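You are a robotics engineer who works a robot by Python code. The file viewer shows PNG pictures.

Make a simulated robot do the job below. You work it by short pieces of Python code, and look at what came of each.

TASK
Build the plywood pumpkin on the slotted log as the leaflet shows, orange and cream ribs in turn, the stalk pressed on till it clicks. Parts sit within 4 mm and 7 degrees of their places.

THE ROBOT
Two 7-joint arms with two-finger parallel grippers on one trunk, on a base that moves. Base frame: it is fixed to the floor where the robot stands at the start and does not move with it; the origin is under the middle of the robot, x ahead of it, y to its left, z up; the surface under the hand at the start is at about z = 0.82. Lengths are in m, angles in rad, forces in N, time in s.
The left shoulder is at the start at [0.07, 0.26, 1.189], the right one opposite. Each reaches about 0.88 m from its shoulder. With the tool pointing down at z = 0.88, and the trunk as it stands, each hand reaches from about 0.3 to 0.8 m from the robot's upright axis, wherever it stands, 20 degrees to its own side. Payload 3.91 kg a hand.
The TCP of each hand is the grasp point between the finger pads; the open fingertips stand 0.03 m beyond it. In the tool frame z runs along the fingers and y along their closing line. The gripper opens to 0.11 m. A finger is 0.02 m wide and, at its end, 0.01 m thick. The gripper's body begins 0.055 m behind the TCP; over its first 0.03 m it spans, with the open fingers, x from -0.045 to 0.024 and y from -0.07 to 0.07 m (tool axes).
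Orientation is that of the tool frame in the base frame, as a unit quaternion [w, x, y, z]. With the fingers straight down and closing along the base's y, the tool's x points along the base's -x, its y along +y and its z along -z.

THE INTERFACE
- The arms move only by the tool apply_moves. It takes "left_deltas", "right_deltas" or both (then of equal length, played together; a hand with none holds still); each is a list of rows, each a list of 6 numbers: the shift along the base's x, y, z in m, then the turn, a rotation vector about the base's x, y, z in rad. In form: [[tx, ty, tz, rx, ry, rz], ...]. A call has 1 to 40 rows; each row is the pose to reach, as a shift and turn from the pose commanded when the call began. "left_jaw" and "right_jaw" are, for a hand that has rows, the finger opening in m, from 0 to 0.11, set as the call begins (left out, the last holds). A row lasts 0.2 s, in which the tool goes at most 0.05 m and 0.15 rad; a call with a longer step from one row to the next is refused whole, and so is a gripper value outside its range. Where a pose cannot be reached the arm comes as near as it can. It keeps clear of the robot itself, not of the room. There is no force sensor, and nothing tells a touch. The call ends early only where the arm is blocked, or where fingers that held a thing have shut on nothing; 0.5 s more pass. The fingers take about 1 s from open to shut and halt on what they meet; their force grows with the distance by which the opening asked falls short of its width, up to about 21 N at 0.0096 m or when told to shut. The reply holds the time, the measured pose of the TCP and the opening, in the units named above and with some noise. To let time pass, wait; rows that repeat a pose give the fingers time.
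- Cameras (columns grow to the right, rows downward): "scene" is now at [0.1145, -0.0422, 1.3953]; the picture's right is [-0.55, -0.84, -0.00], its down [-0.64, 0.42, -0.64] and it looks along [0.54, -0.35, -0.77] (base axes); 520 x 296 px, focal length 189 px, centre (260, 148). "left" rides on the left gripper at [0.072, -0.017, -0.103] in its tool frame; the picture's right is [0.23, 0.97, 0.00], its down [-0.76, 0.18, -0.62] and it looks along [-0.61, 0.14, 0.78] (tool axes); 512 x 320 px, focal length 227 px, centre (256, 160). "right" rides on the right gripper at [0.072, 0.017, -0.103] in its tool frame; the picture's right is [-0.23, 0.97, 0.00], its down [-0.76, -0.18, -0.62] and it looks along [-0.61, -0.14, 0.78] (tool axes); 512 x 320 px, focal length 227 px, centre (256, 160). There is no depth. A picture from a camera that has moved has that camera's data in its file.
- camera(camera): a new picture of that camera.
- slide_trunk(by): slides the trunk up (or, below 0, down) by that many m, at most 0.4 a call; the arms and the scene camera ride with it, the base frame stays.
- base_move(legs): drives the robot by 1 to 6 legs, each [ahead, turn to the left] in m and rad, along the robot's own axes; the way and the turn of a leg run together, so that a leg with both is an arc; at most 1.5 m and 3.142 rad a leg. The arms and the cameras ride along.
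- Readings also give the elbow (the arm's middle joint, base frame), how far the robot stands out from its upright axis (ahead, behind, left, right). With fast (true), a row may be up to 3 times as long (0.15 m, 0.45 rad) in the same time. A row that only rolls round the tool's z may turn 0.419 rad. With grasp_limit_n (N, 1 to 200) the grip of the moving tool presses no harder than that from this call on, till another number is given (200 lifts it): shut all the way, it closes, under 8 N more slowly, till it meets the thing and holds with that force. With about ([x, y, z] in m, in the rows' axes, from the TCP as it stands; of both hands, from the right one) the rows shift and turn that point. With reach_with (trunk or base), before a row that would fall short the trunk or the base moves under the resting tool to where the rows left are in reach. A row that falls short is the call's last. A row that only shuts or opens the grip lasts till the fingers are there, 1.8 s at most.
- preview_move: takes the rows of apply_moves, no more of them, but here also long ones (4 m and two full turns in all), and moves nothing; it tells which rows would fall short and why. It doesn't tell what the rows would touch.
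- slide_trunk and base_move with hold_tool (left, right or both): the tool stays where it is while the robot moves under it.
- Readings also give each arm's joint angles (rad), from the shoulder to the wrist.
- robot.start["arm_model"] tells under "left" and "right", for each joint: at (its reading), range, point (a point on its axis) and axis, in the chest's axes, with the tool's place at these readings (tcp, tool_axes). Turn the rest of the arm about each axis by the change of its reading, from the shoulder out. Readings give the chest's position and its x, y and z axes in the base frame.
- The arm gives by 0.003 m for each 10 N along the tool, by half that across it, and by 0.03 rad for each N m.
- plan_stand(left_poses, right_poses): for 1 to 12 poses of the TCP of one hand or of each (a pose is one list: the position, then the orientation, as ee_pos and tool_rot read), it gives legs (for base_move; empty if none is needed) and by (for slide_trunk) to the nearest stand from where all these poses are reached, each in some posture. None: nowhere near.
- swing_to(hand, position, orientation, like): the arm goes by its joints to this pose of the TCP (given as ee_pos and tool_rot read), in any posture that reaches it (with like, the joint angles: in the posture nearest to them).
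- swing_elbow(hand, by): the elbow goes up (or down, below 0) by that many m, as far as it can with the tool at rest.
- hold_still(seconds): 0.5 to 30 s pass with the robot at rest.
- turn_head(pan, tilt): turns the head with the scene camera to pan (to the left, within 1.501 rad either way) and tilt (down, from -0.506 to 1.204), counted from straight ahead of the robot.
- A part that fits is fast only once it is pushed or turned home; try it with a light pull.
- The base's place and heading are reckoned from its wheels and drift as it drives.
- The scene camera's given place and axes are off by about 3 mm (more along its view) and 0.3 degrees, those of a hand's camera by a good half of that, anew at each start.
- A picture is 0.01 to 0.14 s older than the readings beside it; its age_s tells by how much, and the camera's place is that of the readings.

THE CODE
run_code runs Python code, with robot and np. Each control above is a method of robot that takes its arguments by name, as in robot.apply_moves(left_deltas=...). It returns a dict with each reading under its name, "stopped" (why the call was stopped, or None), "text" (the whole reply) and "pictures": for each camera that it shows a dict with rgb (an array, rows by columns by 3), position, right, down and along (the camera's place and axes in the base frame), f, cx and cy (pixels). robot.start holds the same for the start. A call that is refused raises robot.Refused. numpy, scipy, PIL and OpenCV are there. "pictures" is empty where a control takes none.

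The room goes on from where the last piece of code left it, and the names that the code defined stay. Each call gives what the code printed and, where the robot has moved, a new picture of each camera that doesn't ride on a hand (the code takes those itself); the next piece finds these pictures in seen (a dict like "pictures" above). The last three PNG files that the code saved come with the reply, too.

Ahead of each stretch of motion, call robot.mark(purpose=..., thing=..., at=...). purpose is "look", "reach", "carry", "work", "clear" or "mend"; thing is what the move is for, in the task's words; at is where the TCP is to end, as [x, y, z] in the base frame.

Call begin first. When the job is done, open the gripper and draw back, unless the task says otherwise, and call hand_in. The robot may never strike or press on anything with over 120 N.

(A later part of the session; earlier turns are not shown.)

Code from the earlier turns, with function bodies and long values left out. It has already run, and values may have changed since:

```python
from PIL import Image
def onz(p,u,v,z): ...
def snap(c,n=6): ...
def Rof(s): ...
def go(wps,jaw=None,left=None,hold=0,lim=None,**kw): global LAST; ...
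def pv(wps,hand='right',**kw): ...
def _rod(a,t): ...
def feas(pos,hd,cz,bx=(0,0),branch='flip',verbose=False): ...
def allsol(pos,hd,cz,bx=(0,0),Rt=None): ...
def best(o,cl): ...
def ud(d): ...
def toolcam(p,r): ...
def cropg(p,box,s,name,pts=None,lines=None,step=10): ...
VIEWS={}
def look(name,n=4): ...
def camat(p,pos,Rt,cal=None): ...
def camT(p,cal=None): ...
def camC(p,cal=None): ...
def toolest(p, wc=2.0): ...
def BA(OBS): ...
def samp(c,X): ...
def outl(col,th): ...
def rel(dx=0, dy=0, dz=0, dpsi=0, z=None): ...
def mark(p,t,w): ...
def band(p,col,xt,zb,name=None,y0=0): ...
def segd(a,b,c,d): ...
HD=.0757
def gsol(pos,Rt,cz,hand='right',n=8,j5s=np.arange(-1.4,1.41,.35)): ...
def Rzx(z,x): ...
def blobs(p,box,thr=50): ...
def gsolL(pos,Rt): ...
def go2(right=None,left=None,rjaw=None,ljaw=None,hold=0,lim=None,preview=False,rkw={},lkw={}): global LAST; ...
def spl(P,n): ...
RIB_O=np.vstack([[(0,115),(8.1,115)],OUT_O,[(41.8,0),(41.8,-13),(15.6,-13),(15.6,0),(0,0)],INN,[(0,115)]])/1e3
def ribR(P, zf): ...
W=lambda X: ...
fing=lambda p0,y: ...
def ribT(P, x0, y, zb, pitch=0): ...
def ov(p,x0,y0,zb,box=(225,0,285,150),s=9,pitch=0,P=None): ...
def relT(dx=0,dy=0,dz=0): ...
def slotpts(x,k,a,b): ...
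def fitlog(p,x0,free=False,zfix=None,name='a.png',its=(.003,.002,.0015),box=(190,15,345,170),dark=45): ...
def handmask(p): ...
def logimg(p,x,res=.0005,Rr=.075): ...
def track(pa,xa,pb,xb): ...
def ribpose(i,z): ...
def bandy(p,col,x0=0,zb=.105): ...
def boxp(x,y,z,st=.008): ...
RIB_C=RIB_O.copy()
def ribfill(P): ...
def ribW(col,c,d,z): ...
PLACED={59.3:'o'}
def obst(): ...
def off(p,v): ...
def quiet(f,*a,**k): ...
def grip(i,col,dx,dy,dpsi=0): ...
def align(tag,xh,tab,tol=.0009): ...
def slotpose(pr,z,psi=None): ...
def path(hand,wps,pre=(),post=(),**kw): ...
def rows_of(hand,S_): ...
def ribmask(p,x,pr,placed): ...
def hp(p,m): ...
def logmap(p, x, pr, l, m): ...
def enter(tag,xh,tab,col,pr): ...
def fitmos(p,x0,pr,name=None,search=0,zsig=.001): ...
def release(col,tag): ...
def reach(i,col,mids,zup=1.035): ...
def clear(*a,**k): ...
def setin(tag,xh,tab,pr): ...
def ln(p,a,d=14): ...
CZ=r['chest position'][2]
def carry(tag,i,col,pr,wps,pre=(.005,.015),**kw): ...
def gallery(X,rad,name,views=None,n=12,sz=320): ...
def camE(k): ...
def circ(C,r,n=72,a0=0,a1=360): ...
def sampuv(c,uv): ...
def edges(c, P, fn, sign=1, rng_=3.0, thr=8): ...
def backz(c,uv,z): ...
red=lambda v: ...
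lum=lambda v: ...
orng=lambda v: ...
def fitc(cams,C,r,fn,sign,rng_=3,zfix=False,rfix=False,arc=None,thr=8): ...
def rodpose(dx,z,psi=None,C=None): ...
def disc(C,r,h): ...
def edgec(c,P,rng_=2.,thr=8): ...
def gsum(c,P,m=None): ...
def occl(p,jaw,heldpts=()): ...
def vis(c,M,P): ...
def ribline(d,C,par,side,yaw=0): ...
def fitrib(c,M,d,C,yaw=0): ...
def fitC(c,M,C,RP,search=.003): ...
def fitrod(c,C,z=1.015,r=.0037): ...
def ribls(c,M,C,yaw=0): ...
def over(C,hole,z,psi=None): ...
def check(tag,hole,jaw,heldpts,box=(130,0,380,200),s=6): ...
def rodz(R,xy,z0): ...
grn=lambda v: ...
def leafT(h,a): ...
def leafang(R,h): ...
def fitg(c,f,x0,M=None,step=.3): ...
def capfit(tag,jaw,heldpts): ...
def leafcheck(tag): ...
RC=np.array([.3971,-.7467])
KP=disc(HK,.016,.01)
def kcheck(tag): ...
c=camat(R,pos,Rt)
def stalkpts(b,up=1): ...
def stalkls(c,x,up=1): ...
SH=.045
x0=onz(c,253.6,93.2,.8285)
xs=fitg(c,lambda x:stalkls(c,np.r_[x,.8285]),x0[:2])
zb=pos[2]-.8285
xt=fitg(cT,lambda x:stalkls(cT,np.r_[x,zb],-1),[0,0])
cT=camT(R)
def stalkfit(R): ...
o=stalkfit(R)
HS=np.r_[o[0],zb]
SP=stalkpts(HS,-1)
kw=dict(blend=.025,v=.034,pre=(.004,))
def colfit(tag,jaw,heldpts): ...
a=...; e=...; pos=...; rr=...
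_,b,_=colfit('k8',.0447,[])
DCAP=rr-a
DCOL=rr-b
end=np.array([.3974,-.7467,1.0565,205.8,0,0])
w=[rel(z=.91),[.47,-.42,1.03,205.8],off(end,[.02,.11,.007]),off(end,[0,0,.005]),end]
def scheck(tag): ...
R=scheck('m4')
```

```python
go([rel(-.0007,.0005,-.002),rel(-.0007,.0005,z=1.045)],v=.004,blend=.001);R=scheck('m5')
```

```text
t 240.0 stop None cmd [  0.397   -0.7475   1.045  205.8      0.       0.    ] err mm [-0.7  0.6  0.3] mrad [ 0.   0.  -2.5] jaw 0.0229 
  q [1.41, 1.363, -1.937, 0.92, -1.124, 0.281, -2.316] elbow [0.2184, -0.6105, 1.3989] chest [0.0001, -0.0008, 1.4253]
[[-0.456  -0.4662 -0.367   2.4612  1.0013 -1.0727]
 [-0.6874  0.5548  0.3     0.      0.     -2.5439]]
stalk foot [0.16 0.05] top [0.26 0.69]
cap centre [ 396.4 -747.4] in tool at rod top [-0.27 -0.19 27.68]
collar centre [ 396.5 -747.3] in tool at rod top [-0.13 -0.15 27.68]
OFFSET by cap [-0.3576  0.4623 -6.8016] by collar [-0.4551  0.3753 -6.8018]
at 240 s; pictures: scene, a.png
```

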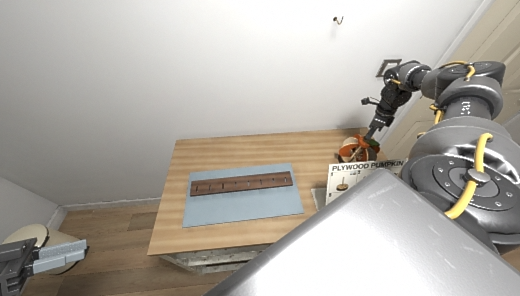

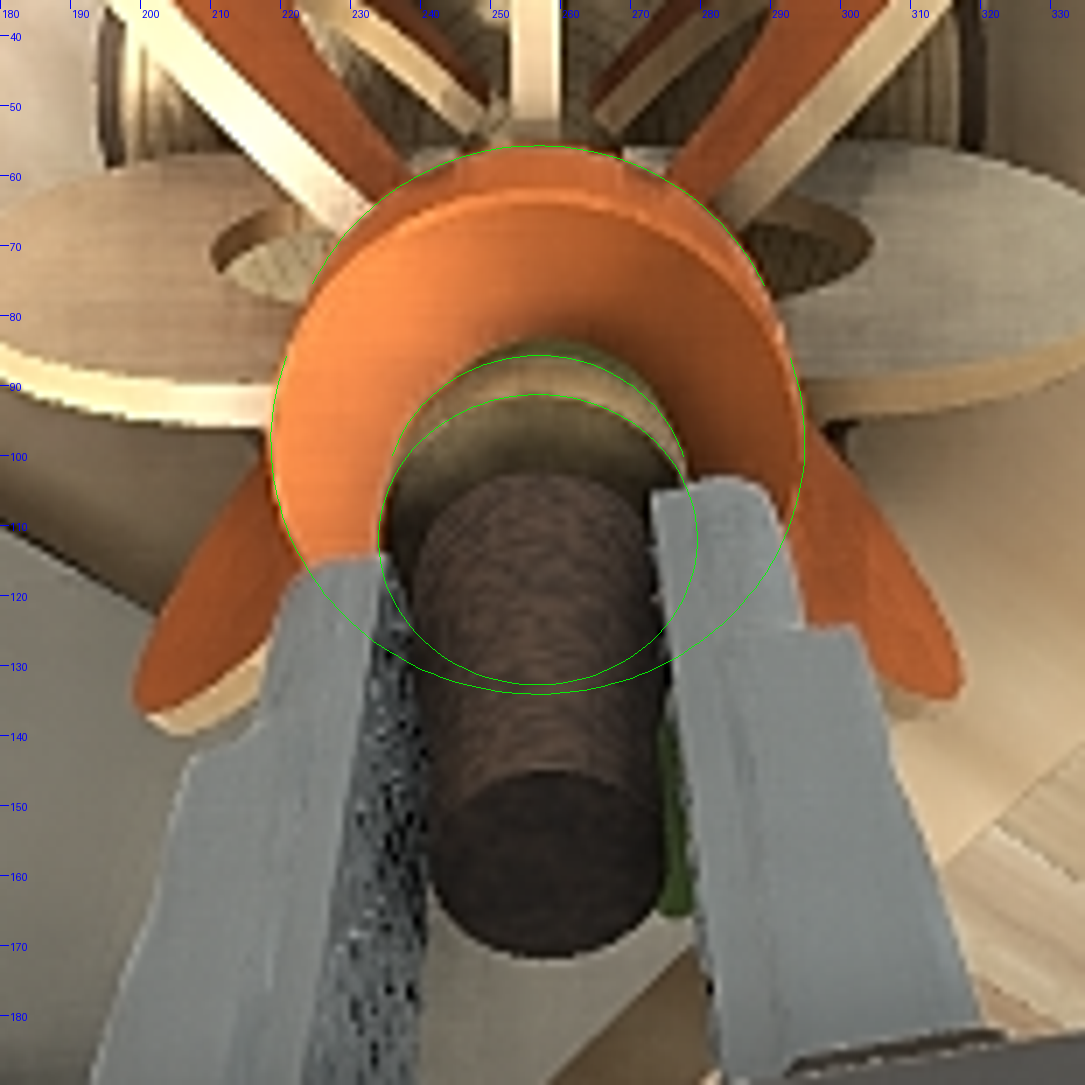

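```python
mark('work','stalk',rel(z=1.037))
go([rel(-.0002,.0003,z=1.0305)],v=.003,hold=1);R=scheck('m6')
def gap(tag):
    R=VIEWS[tag];cT=camT(R);M=occl(R,.023,[SP])
    f=lambda x:[circ([x[0],x[1],x[2]],.016,100),circ([x[0],x[1],x[2]+.01],.016,50,-57,83),circ([x[0],x[1],x[2]+.0195],.0293,100,78,308),circ([x[0],x[1],x[2]+.0355],.0293,50,-47,73)]
    x=fitg(cT,f,[0,0,toolest(R,.01)[0][2]-1.0025],M);print(tag,'collar top in tool',np.round(x*1e3,2),'stalk foot z',zb*1e3);return x
for k in('m4','m5','m6'):gap(k)
```

```text
t 241.7 stop None cmd [  0.3969  -0.7478   1.0305 205.8      0.       0.    ] err mm [0.3 0.7 4.9] mrad [ 2.4 -1.5 -4.5] jaw 0.0228 
  q [1.367, 1.346, -1.941, 0.894, -1.082, 0.307, -2.307] elbow [0.2264, -0.6039, 1.3916] chest [-0.0015, 0.002, 1.4259]
[[-0.3897  1.9444  5.2578 -0.4325 -0.6783 -4.5369]
 [ 0.2621  0.712   4.9     2.3967 -1.5034 -4.4945]]
stalk foot [3.71 0.48] top [-1.86 -0.29]
cap centre [ 397.1 -746.5] in tool at rod top [ 0.38 -0.48 15.74]
collar centre [ 397.6 -746.7] in tool at rod top [ 0.78 -0.1  15.74]
OFFSET by cap [ -3.2557  -0.2565 -18.7452] by collar [ -3.0974  -0.0045 -18.7452]
m4 collar top in tool [-0.48 -0.03 53.85] stalk foot z 34.48641476293446
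m5 collar top in tool [-0.13 -0.12 42.17] stalk foot z 34.48641476293446
m6 collar top in tool [ 0.07 -0.57 32.22] stalk foot z 34.48641476293446
at 242 s; pictures: scene, a.png
```

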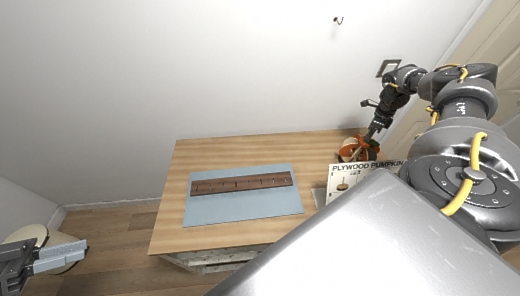

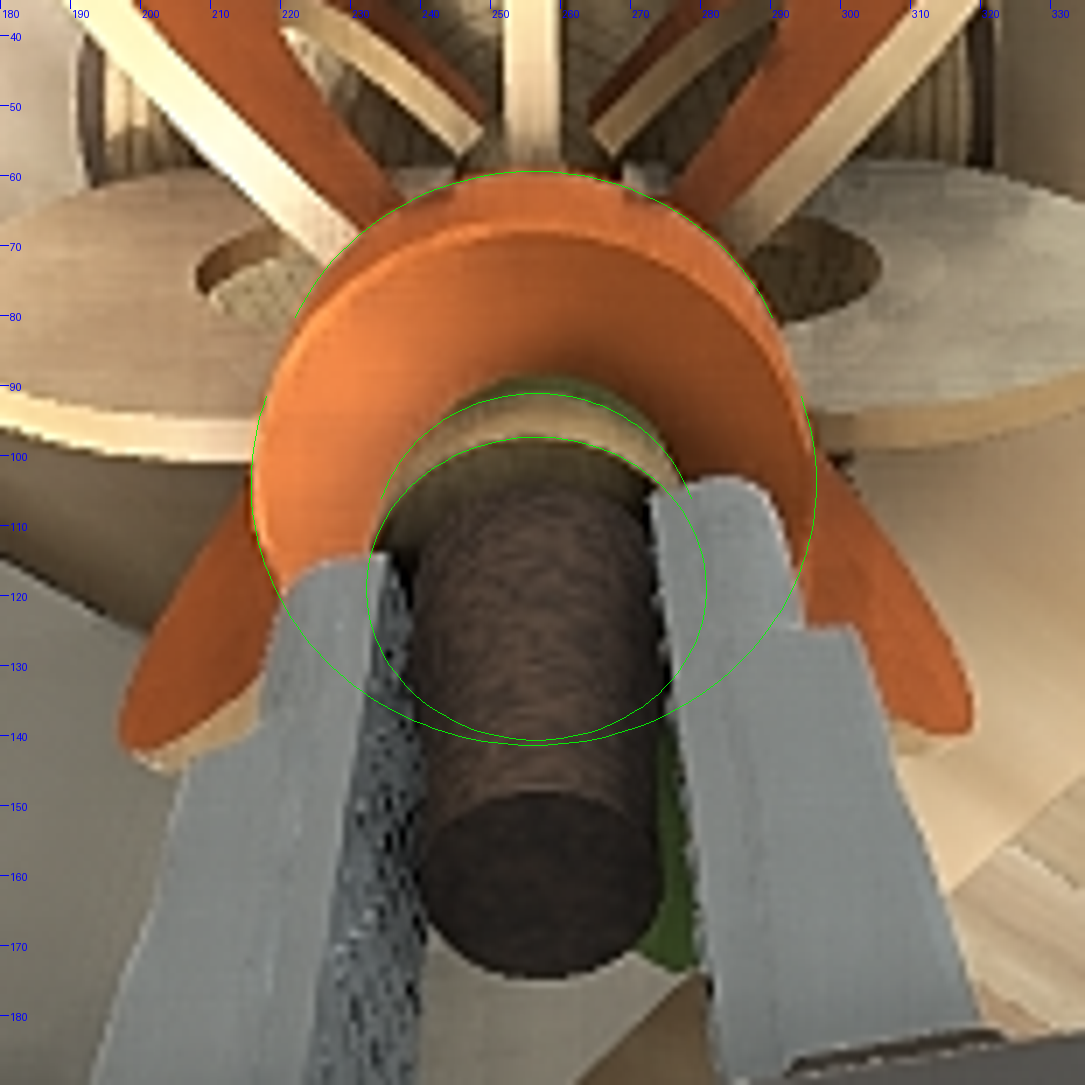

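```python
def stalkz(tag,x0=.00026):
    cT=camT(VIEWS[tag]);best_=max(((z,y) for z in np.arange(.027,.038,.0001) for y in np.arange(-.001,.0015,.0002)),key=lambda q:gsum(cT,circ([x0,q[1],q[0]-SH],.0087,60)));print(tag,'stalk foot z by top',np.round(np.array(best_)*1e3,2));return best_
go([rel(z=1.039)],v=.003,hold=1);R=scheck('m7')
for k in('m5','m6','m7'):gap(k);stalkz(k)
def bright(k,box=(205,50,310,185),s=5):
    c=dict(camT(VIEWS[k]));c['rgb']=(255*(np.clip(c['avg'],0,255)/255)**.55).astype(np.uint8);return cropg(c,box,s,None)
Image.fromarray(np.hstack([bright(k) for k in('m5','m6','m7')])).save('b.png')
```

```text
t 243.0 stop None cmd [  0.3969  -0.7478   1.039  205.8      0.       0.    ] err mm [ 0.1 -0.6 -3. ] mrad [ 3.5  2.8 -0.6] jaw 0.0228 
  q [1.377, 1.351, -1.937, 0.901, -1.096, 0.3, -2.311] elbow [0.2241, -0.6054, 1.3932] chest [0.001, -0.0007, 1.426]
[[ 0.5613  0.4338 -2.8802  3.3738  2.3981 -0.3721]
 [ 0.0621 -0.588  -3.      3.4519  2.842  -0.5941]]
stalk foot [3.4  1.15] top [-2.   -0.29]
cap centre [ 396.2 -747.6] in tool at rod top [-0.72 -0.54 20.23]
collar centre [ 395.8 -747.7] in tool at rod top [-1.03 -0.66 20.23]
OFFSET by cap [ -4.045   -0.9916 -14.2535] by collar [ -4.5963  -1.2388 -14.2533]
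m5 collar top in tool [-0.13 -0.12 42.17] stalk foot z 34.48641476293446
m5 stalk foot z by top [34.7  0.6]
m6 collar top in tool [ 0.07 -0.57 32.22] stalk foot z 34.48641476293446
m6 stalk foot z by top [32.4  0.2]
m7 collar top in tool [ 0.18 -0.46 31.77] stalk foot z 34.48641476293446
m7 stalk foot z by top [32.2  0.2]
at 243 s; pictures: scene, a.png, b.png
```

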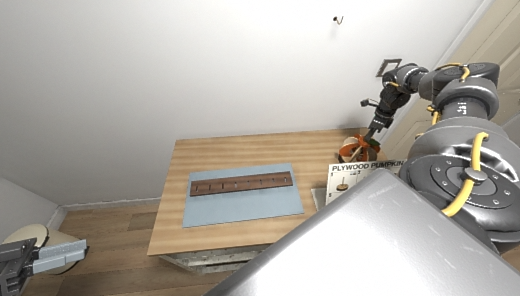

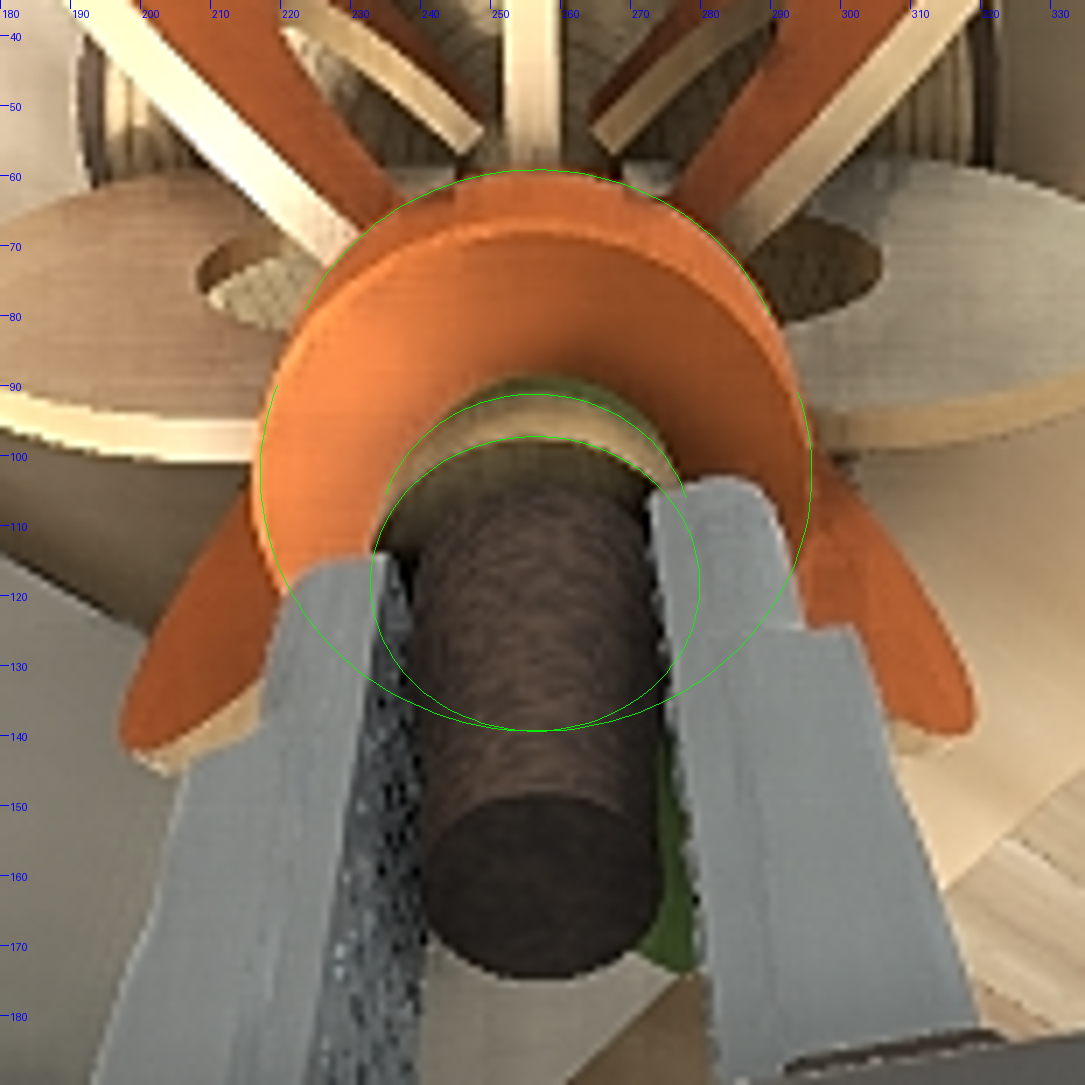

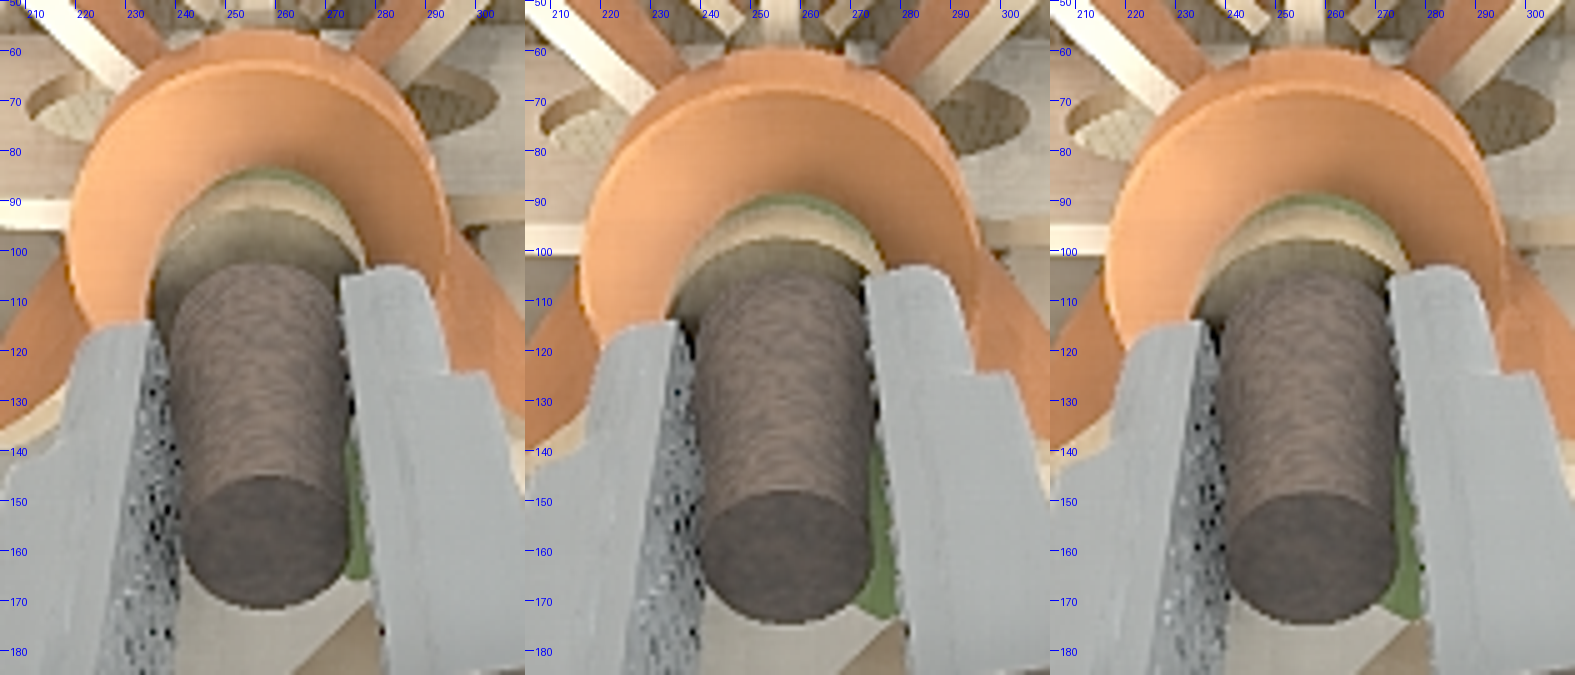

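```python
mark('clear','stalk',[.42,-.60,1.088])
go([rel(z=1.0352)]);go([rel()],jaw=.06)
R=look('m8',6);cropg(camT(R),(150,20,370,200),5,'a.png')
w=[rel(z=1.088),[.42,-.60,1.088,205.8]]
kw=dict(blend=.012,v=.03)
r=pv(w,**kw);clear(w,None,.06,blend=.012)
S_=path('right',w,**kw);print([float(round(best(allsol(s[:3],HD,CZ,Rt=Rof(s)),'n-'),2)) for s in S_]);print(S_[:,:3])
```

```text
t 243.5 stop None cmd [  0.3969  -0.7478   1.0352 205.8      0.       0.    ] err mm [-0.   0.  -1.1] mrad [ 0.   0.  -4.5] jaw 0.0228 
  q [1.37, 1.349, -1.937, 0.901, -1.086, 0.3, -2.307] elbow [0.2239, -0.6077, 1.3926] chest [-0.0003, 0.0006, 1.4255]
t 244.4 stop None cmd [  0.3969  -0.7478   1.0352 205.8      0.       0.    ] err mm [-0.2  0.5 -1.3] mrad [ 0.   0.  -4.5] jaw 0.06 
  q [1.37, 1.351, -1.936, 0.906, -1.086, 0.298, -2.306] elbow [0.2198, -0.6056, 1.3935] chest [-0.0, 0.0005, 1.4254]
9 every row is in reach
   ('fing', 'rod') 0.0288 [  0.397  -0.748   1.039 205.8  ]
   ('fing', 'p104.3') 0.0346 [  0.397  -0.748   1.039 205.8  ]
   ('fing', 'p284.3') 0.0352 [  0.397  -0.748   1.039 205.8  ]
   ('fing', 'p149.3') 0.0354 [  0.397  -0.748   1.039 205.8  ]
   ('fing', 'p329.3') 0.0363 [  0.397  -0.748   1.039 205.8  ]
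[0.37, 0.27, 0.27, 0.23, 0.18, 0.17, 0.17, 0.18, 0.2]
[[ 0.3969 -0.7478  1.045 ]
 [ 0.3969 -0.7478  1.067 ]
 [ 0.3985 -0.7376  1.0879]
 [ 0.4027 -0.711   1.088 ]
 [ 0.4068 -0.6845  1.088 ]
 [ 0.411  -0.6579  1.088 ]
 [ 0.4151 -0.6314  1.088 ]
 [ 0.4185 -0.6097  1.088 ]
 [ 0.42   -0.6     1.088 ]]
at 244 s; pictures: scene, a.png
```

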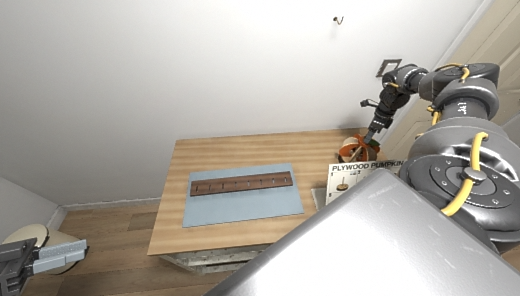

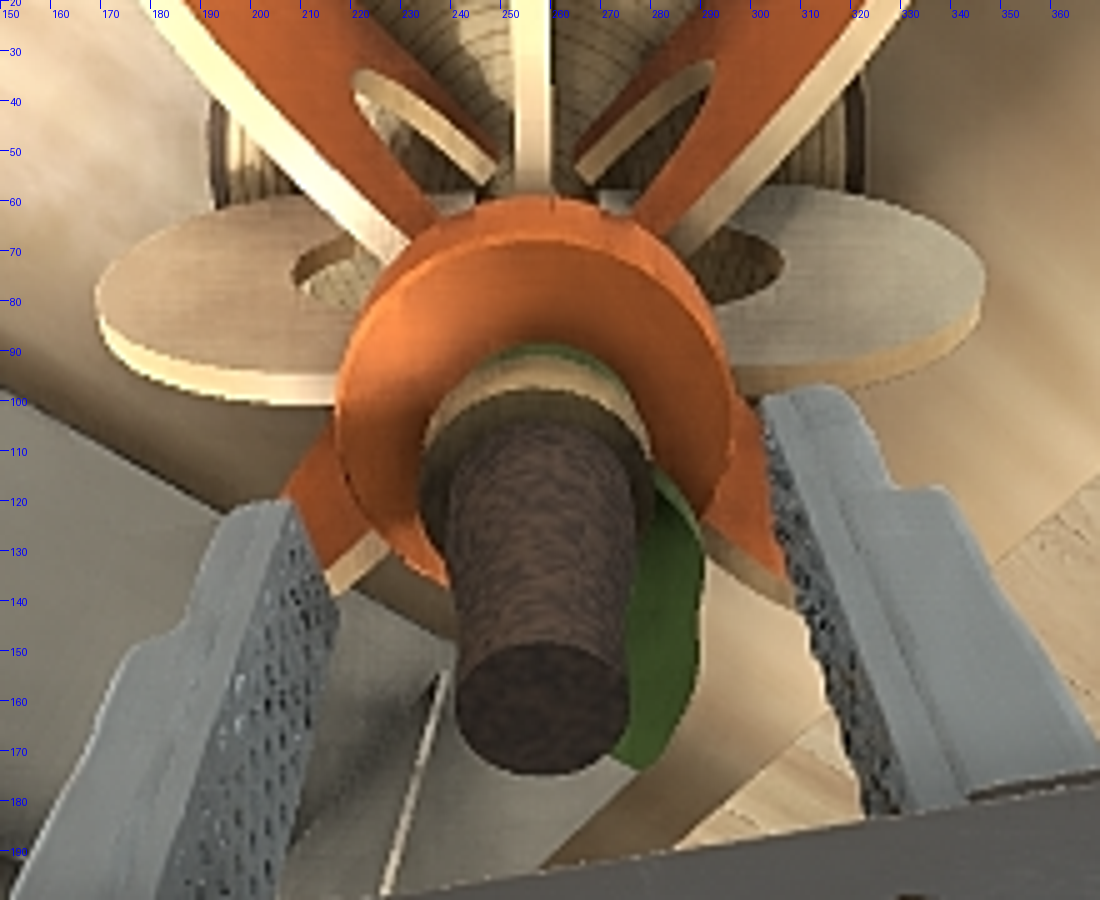

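```python
w=[rel(z=1.088),[.40,-.585,1.088,205.8]]
r=pv(w,**kw);clear(w,None,.06,blend=.012);assert 'every row' in r['text']
mark('clear','stalk',w[-1]);go(w,**kw)
R=look('fin',8);c=camE('fin')
ls=[circ(np.r_[RC,z],r_) for z,r_ in((.967,.0293),(.983,.0293),(1.0025,.016),(1.0475,.0087))]
for d,col in PLACED.items():
    P=np.maximum(RIB_O if col=='o' else RIB_C,0)+[.0135,.86];sgn=np.sign((c['position']-np.r_[RC,0])@ud(d+90))
    ls.append((np.c_[RC[0]+0*P[:,0],RC[1]+0*P[:,0],P[:,1]]+P[:,:1]*ud(d-.6)+sgn*.0025*ud(d+90),(0,200,255,200)))
cropg(c,(290,0,512,190),6,'a.png');cropg(c,(290,0,512,190),6,'b.png',lines=ls)
Sf=snap('scene');cropg(Sf,(150,90,420,260),5,'c.png')
```

```text
9 every row is in reach
   ('fing', 'rod') 0.0288 [  0.397  -0.748   1.039 205.8  ]
   ('fing', 'p104.3') 0.0347 [  0.397  -0.748   1.039 205.8  ]
   ('fing', 'p284.3') 0.0353 [  0.397  -0.748   1.039 205.8  ]
   ('fing', 'p149.3') 0.0355 [  0.397  -0.748   1.039 205.8  ]
   ('fing', 'p329.3') 0.0364 [  0.397  -0.748   1.039 205.8  ]
t 246.7 stop None cmd [  0.4    -0.585   1.088 205.8     0.      0.   ] err mm [-1.  -1.   1.7] mrad [-2.  -0.4 -4.5] jaw 0.06 
  q [1.51, 1.494, -1.765, 1.712, -1.319, -0.042, -1.73] elbow [0.176, -0.6229, 1.4154] chest [-0.0001, 0.0007, 1.4254]
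at 247 s; pictures: scene, a.png, b.png, c.png
```

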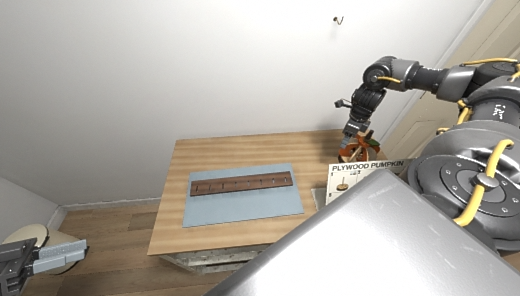

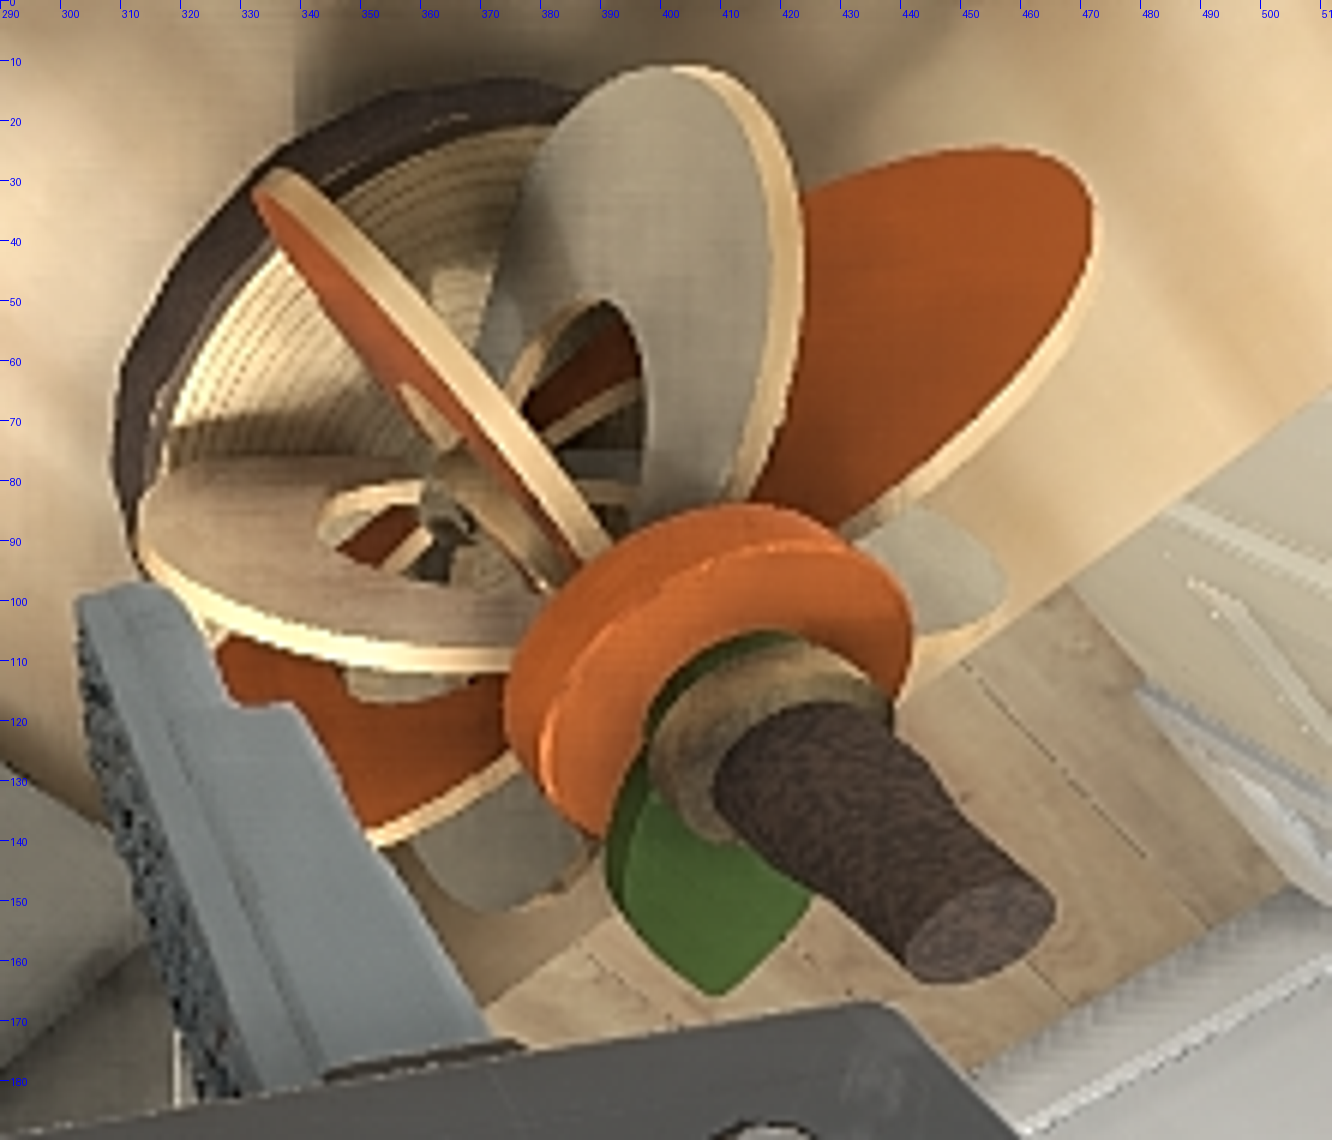

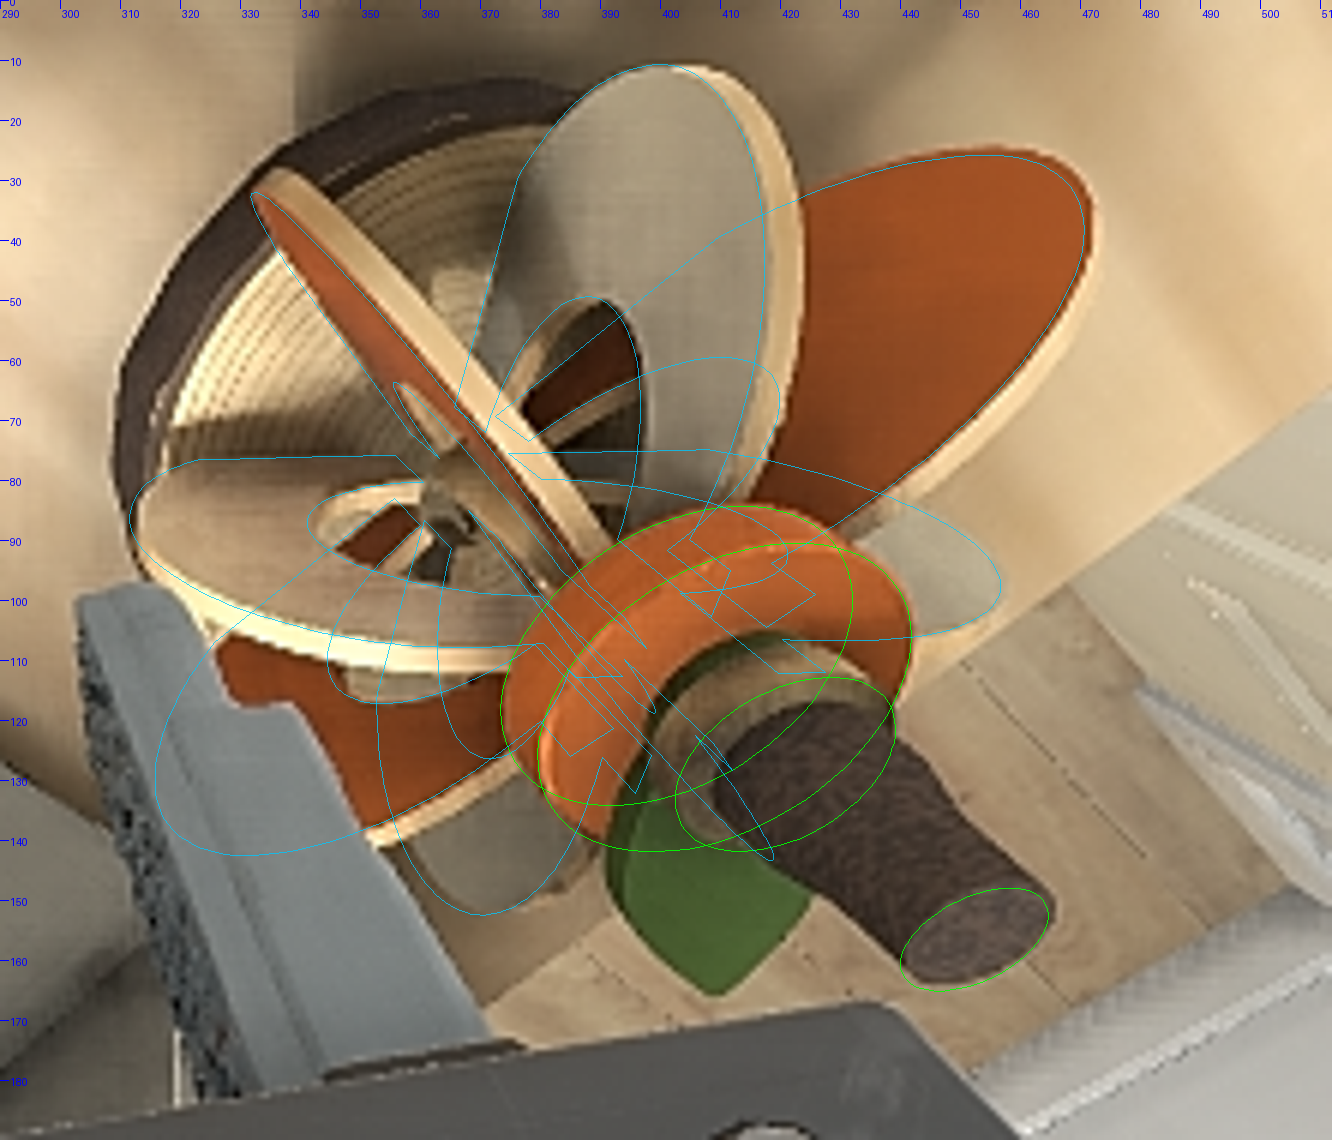

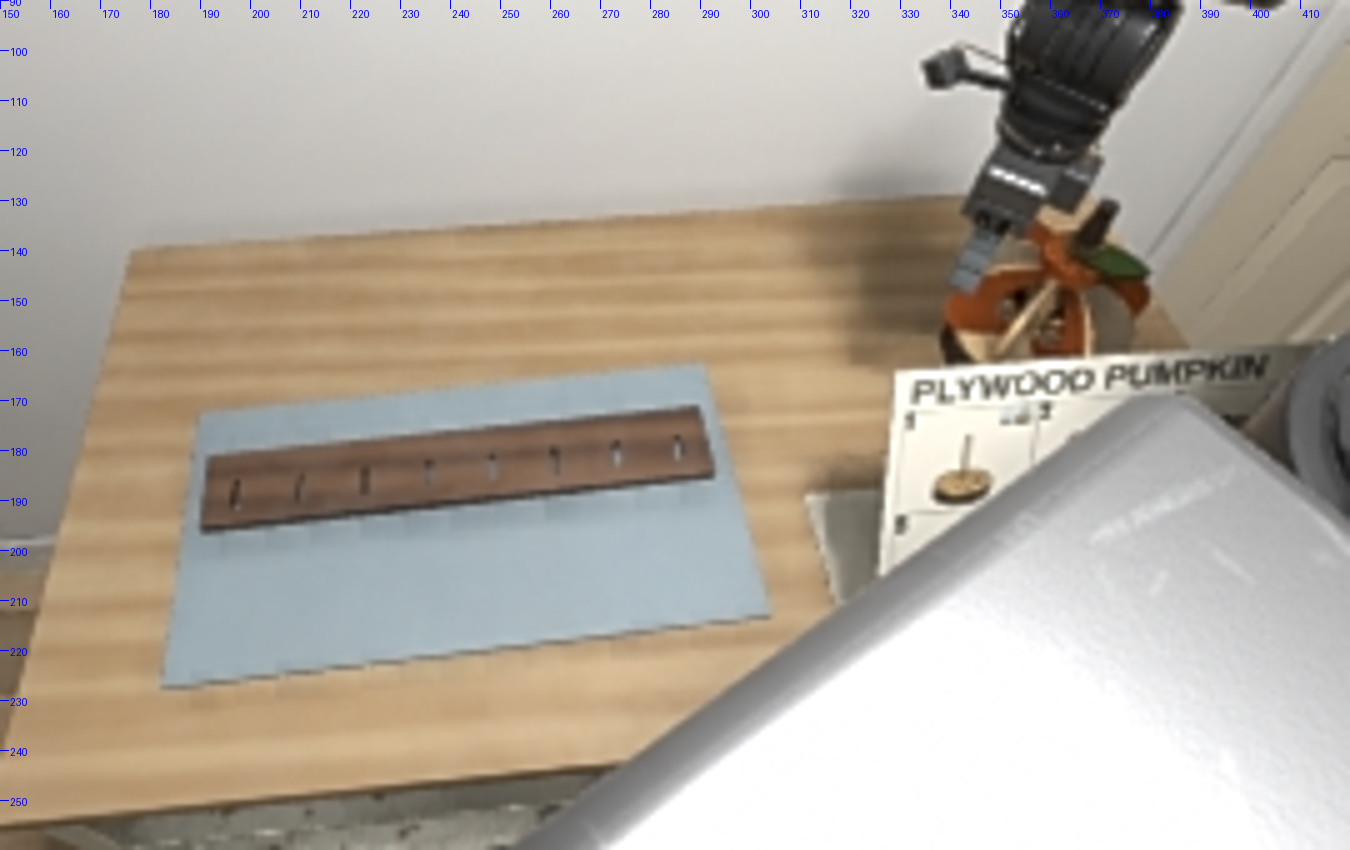

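Request:
hand_in()

```text
Handed in.
```

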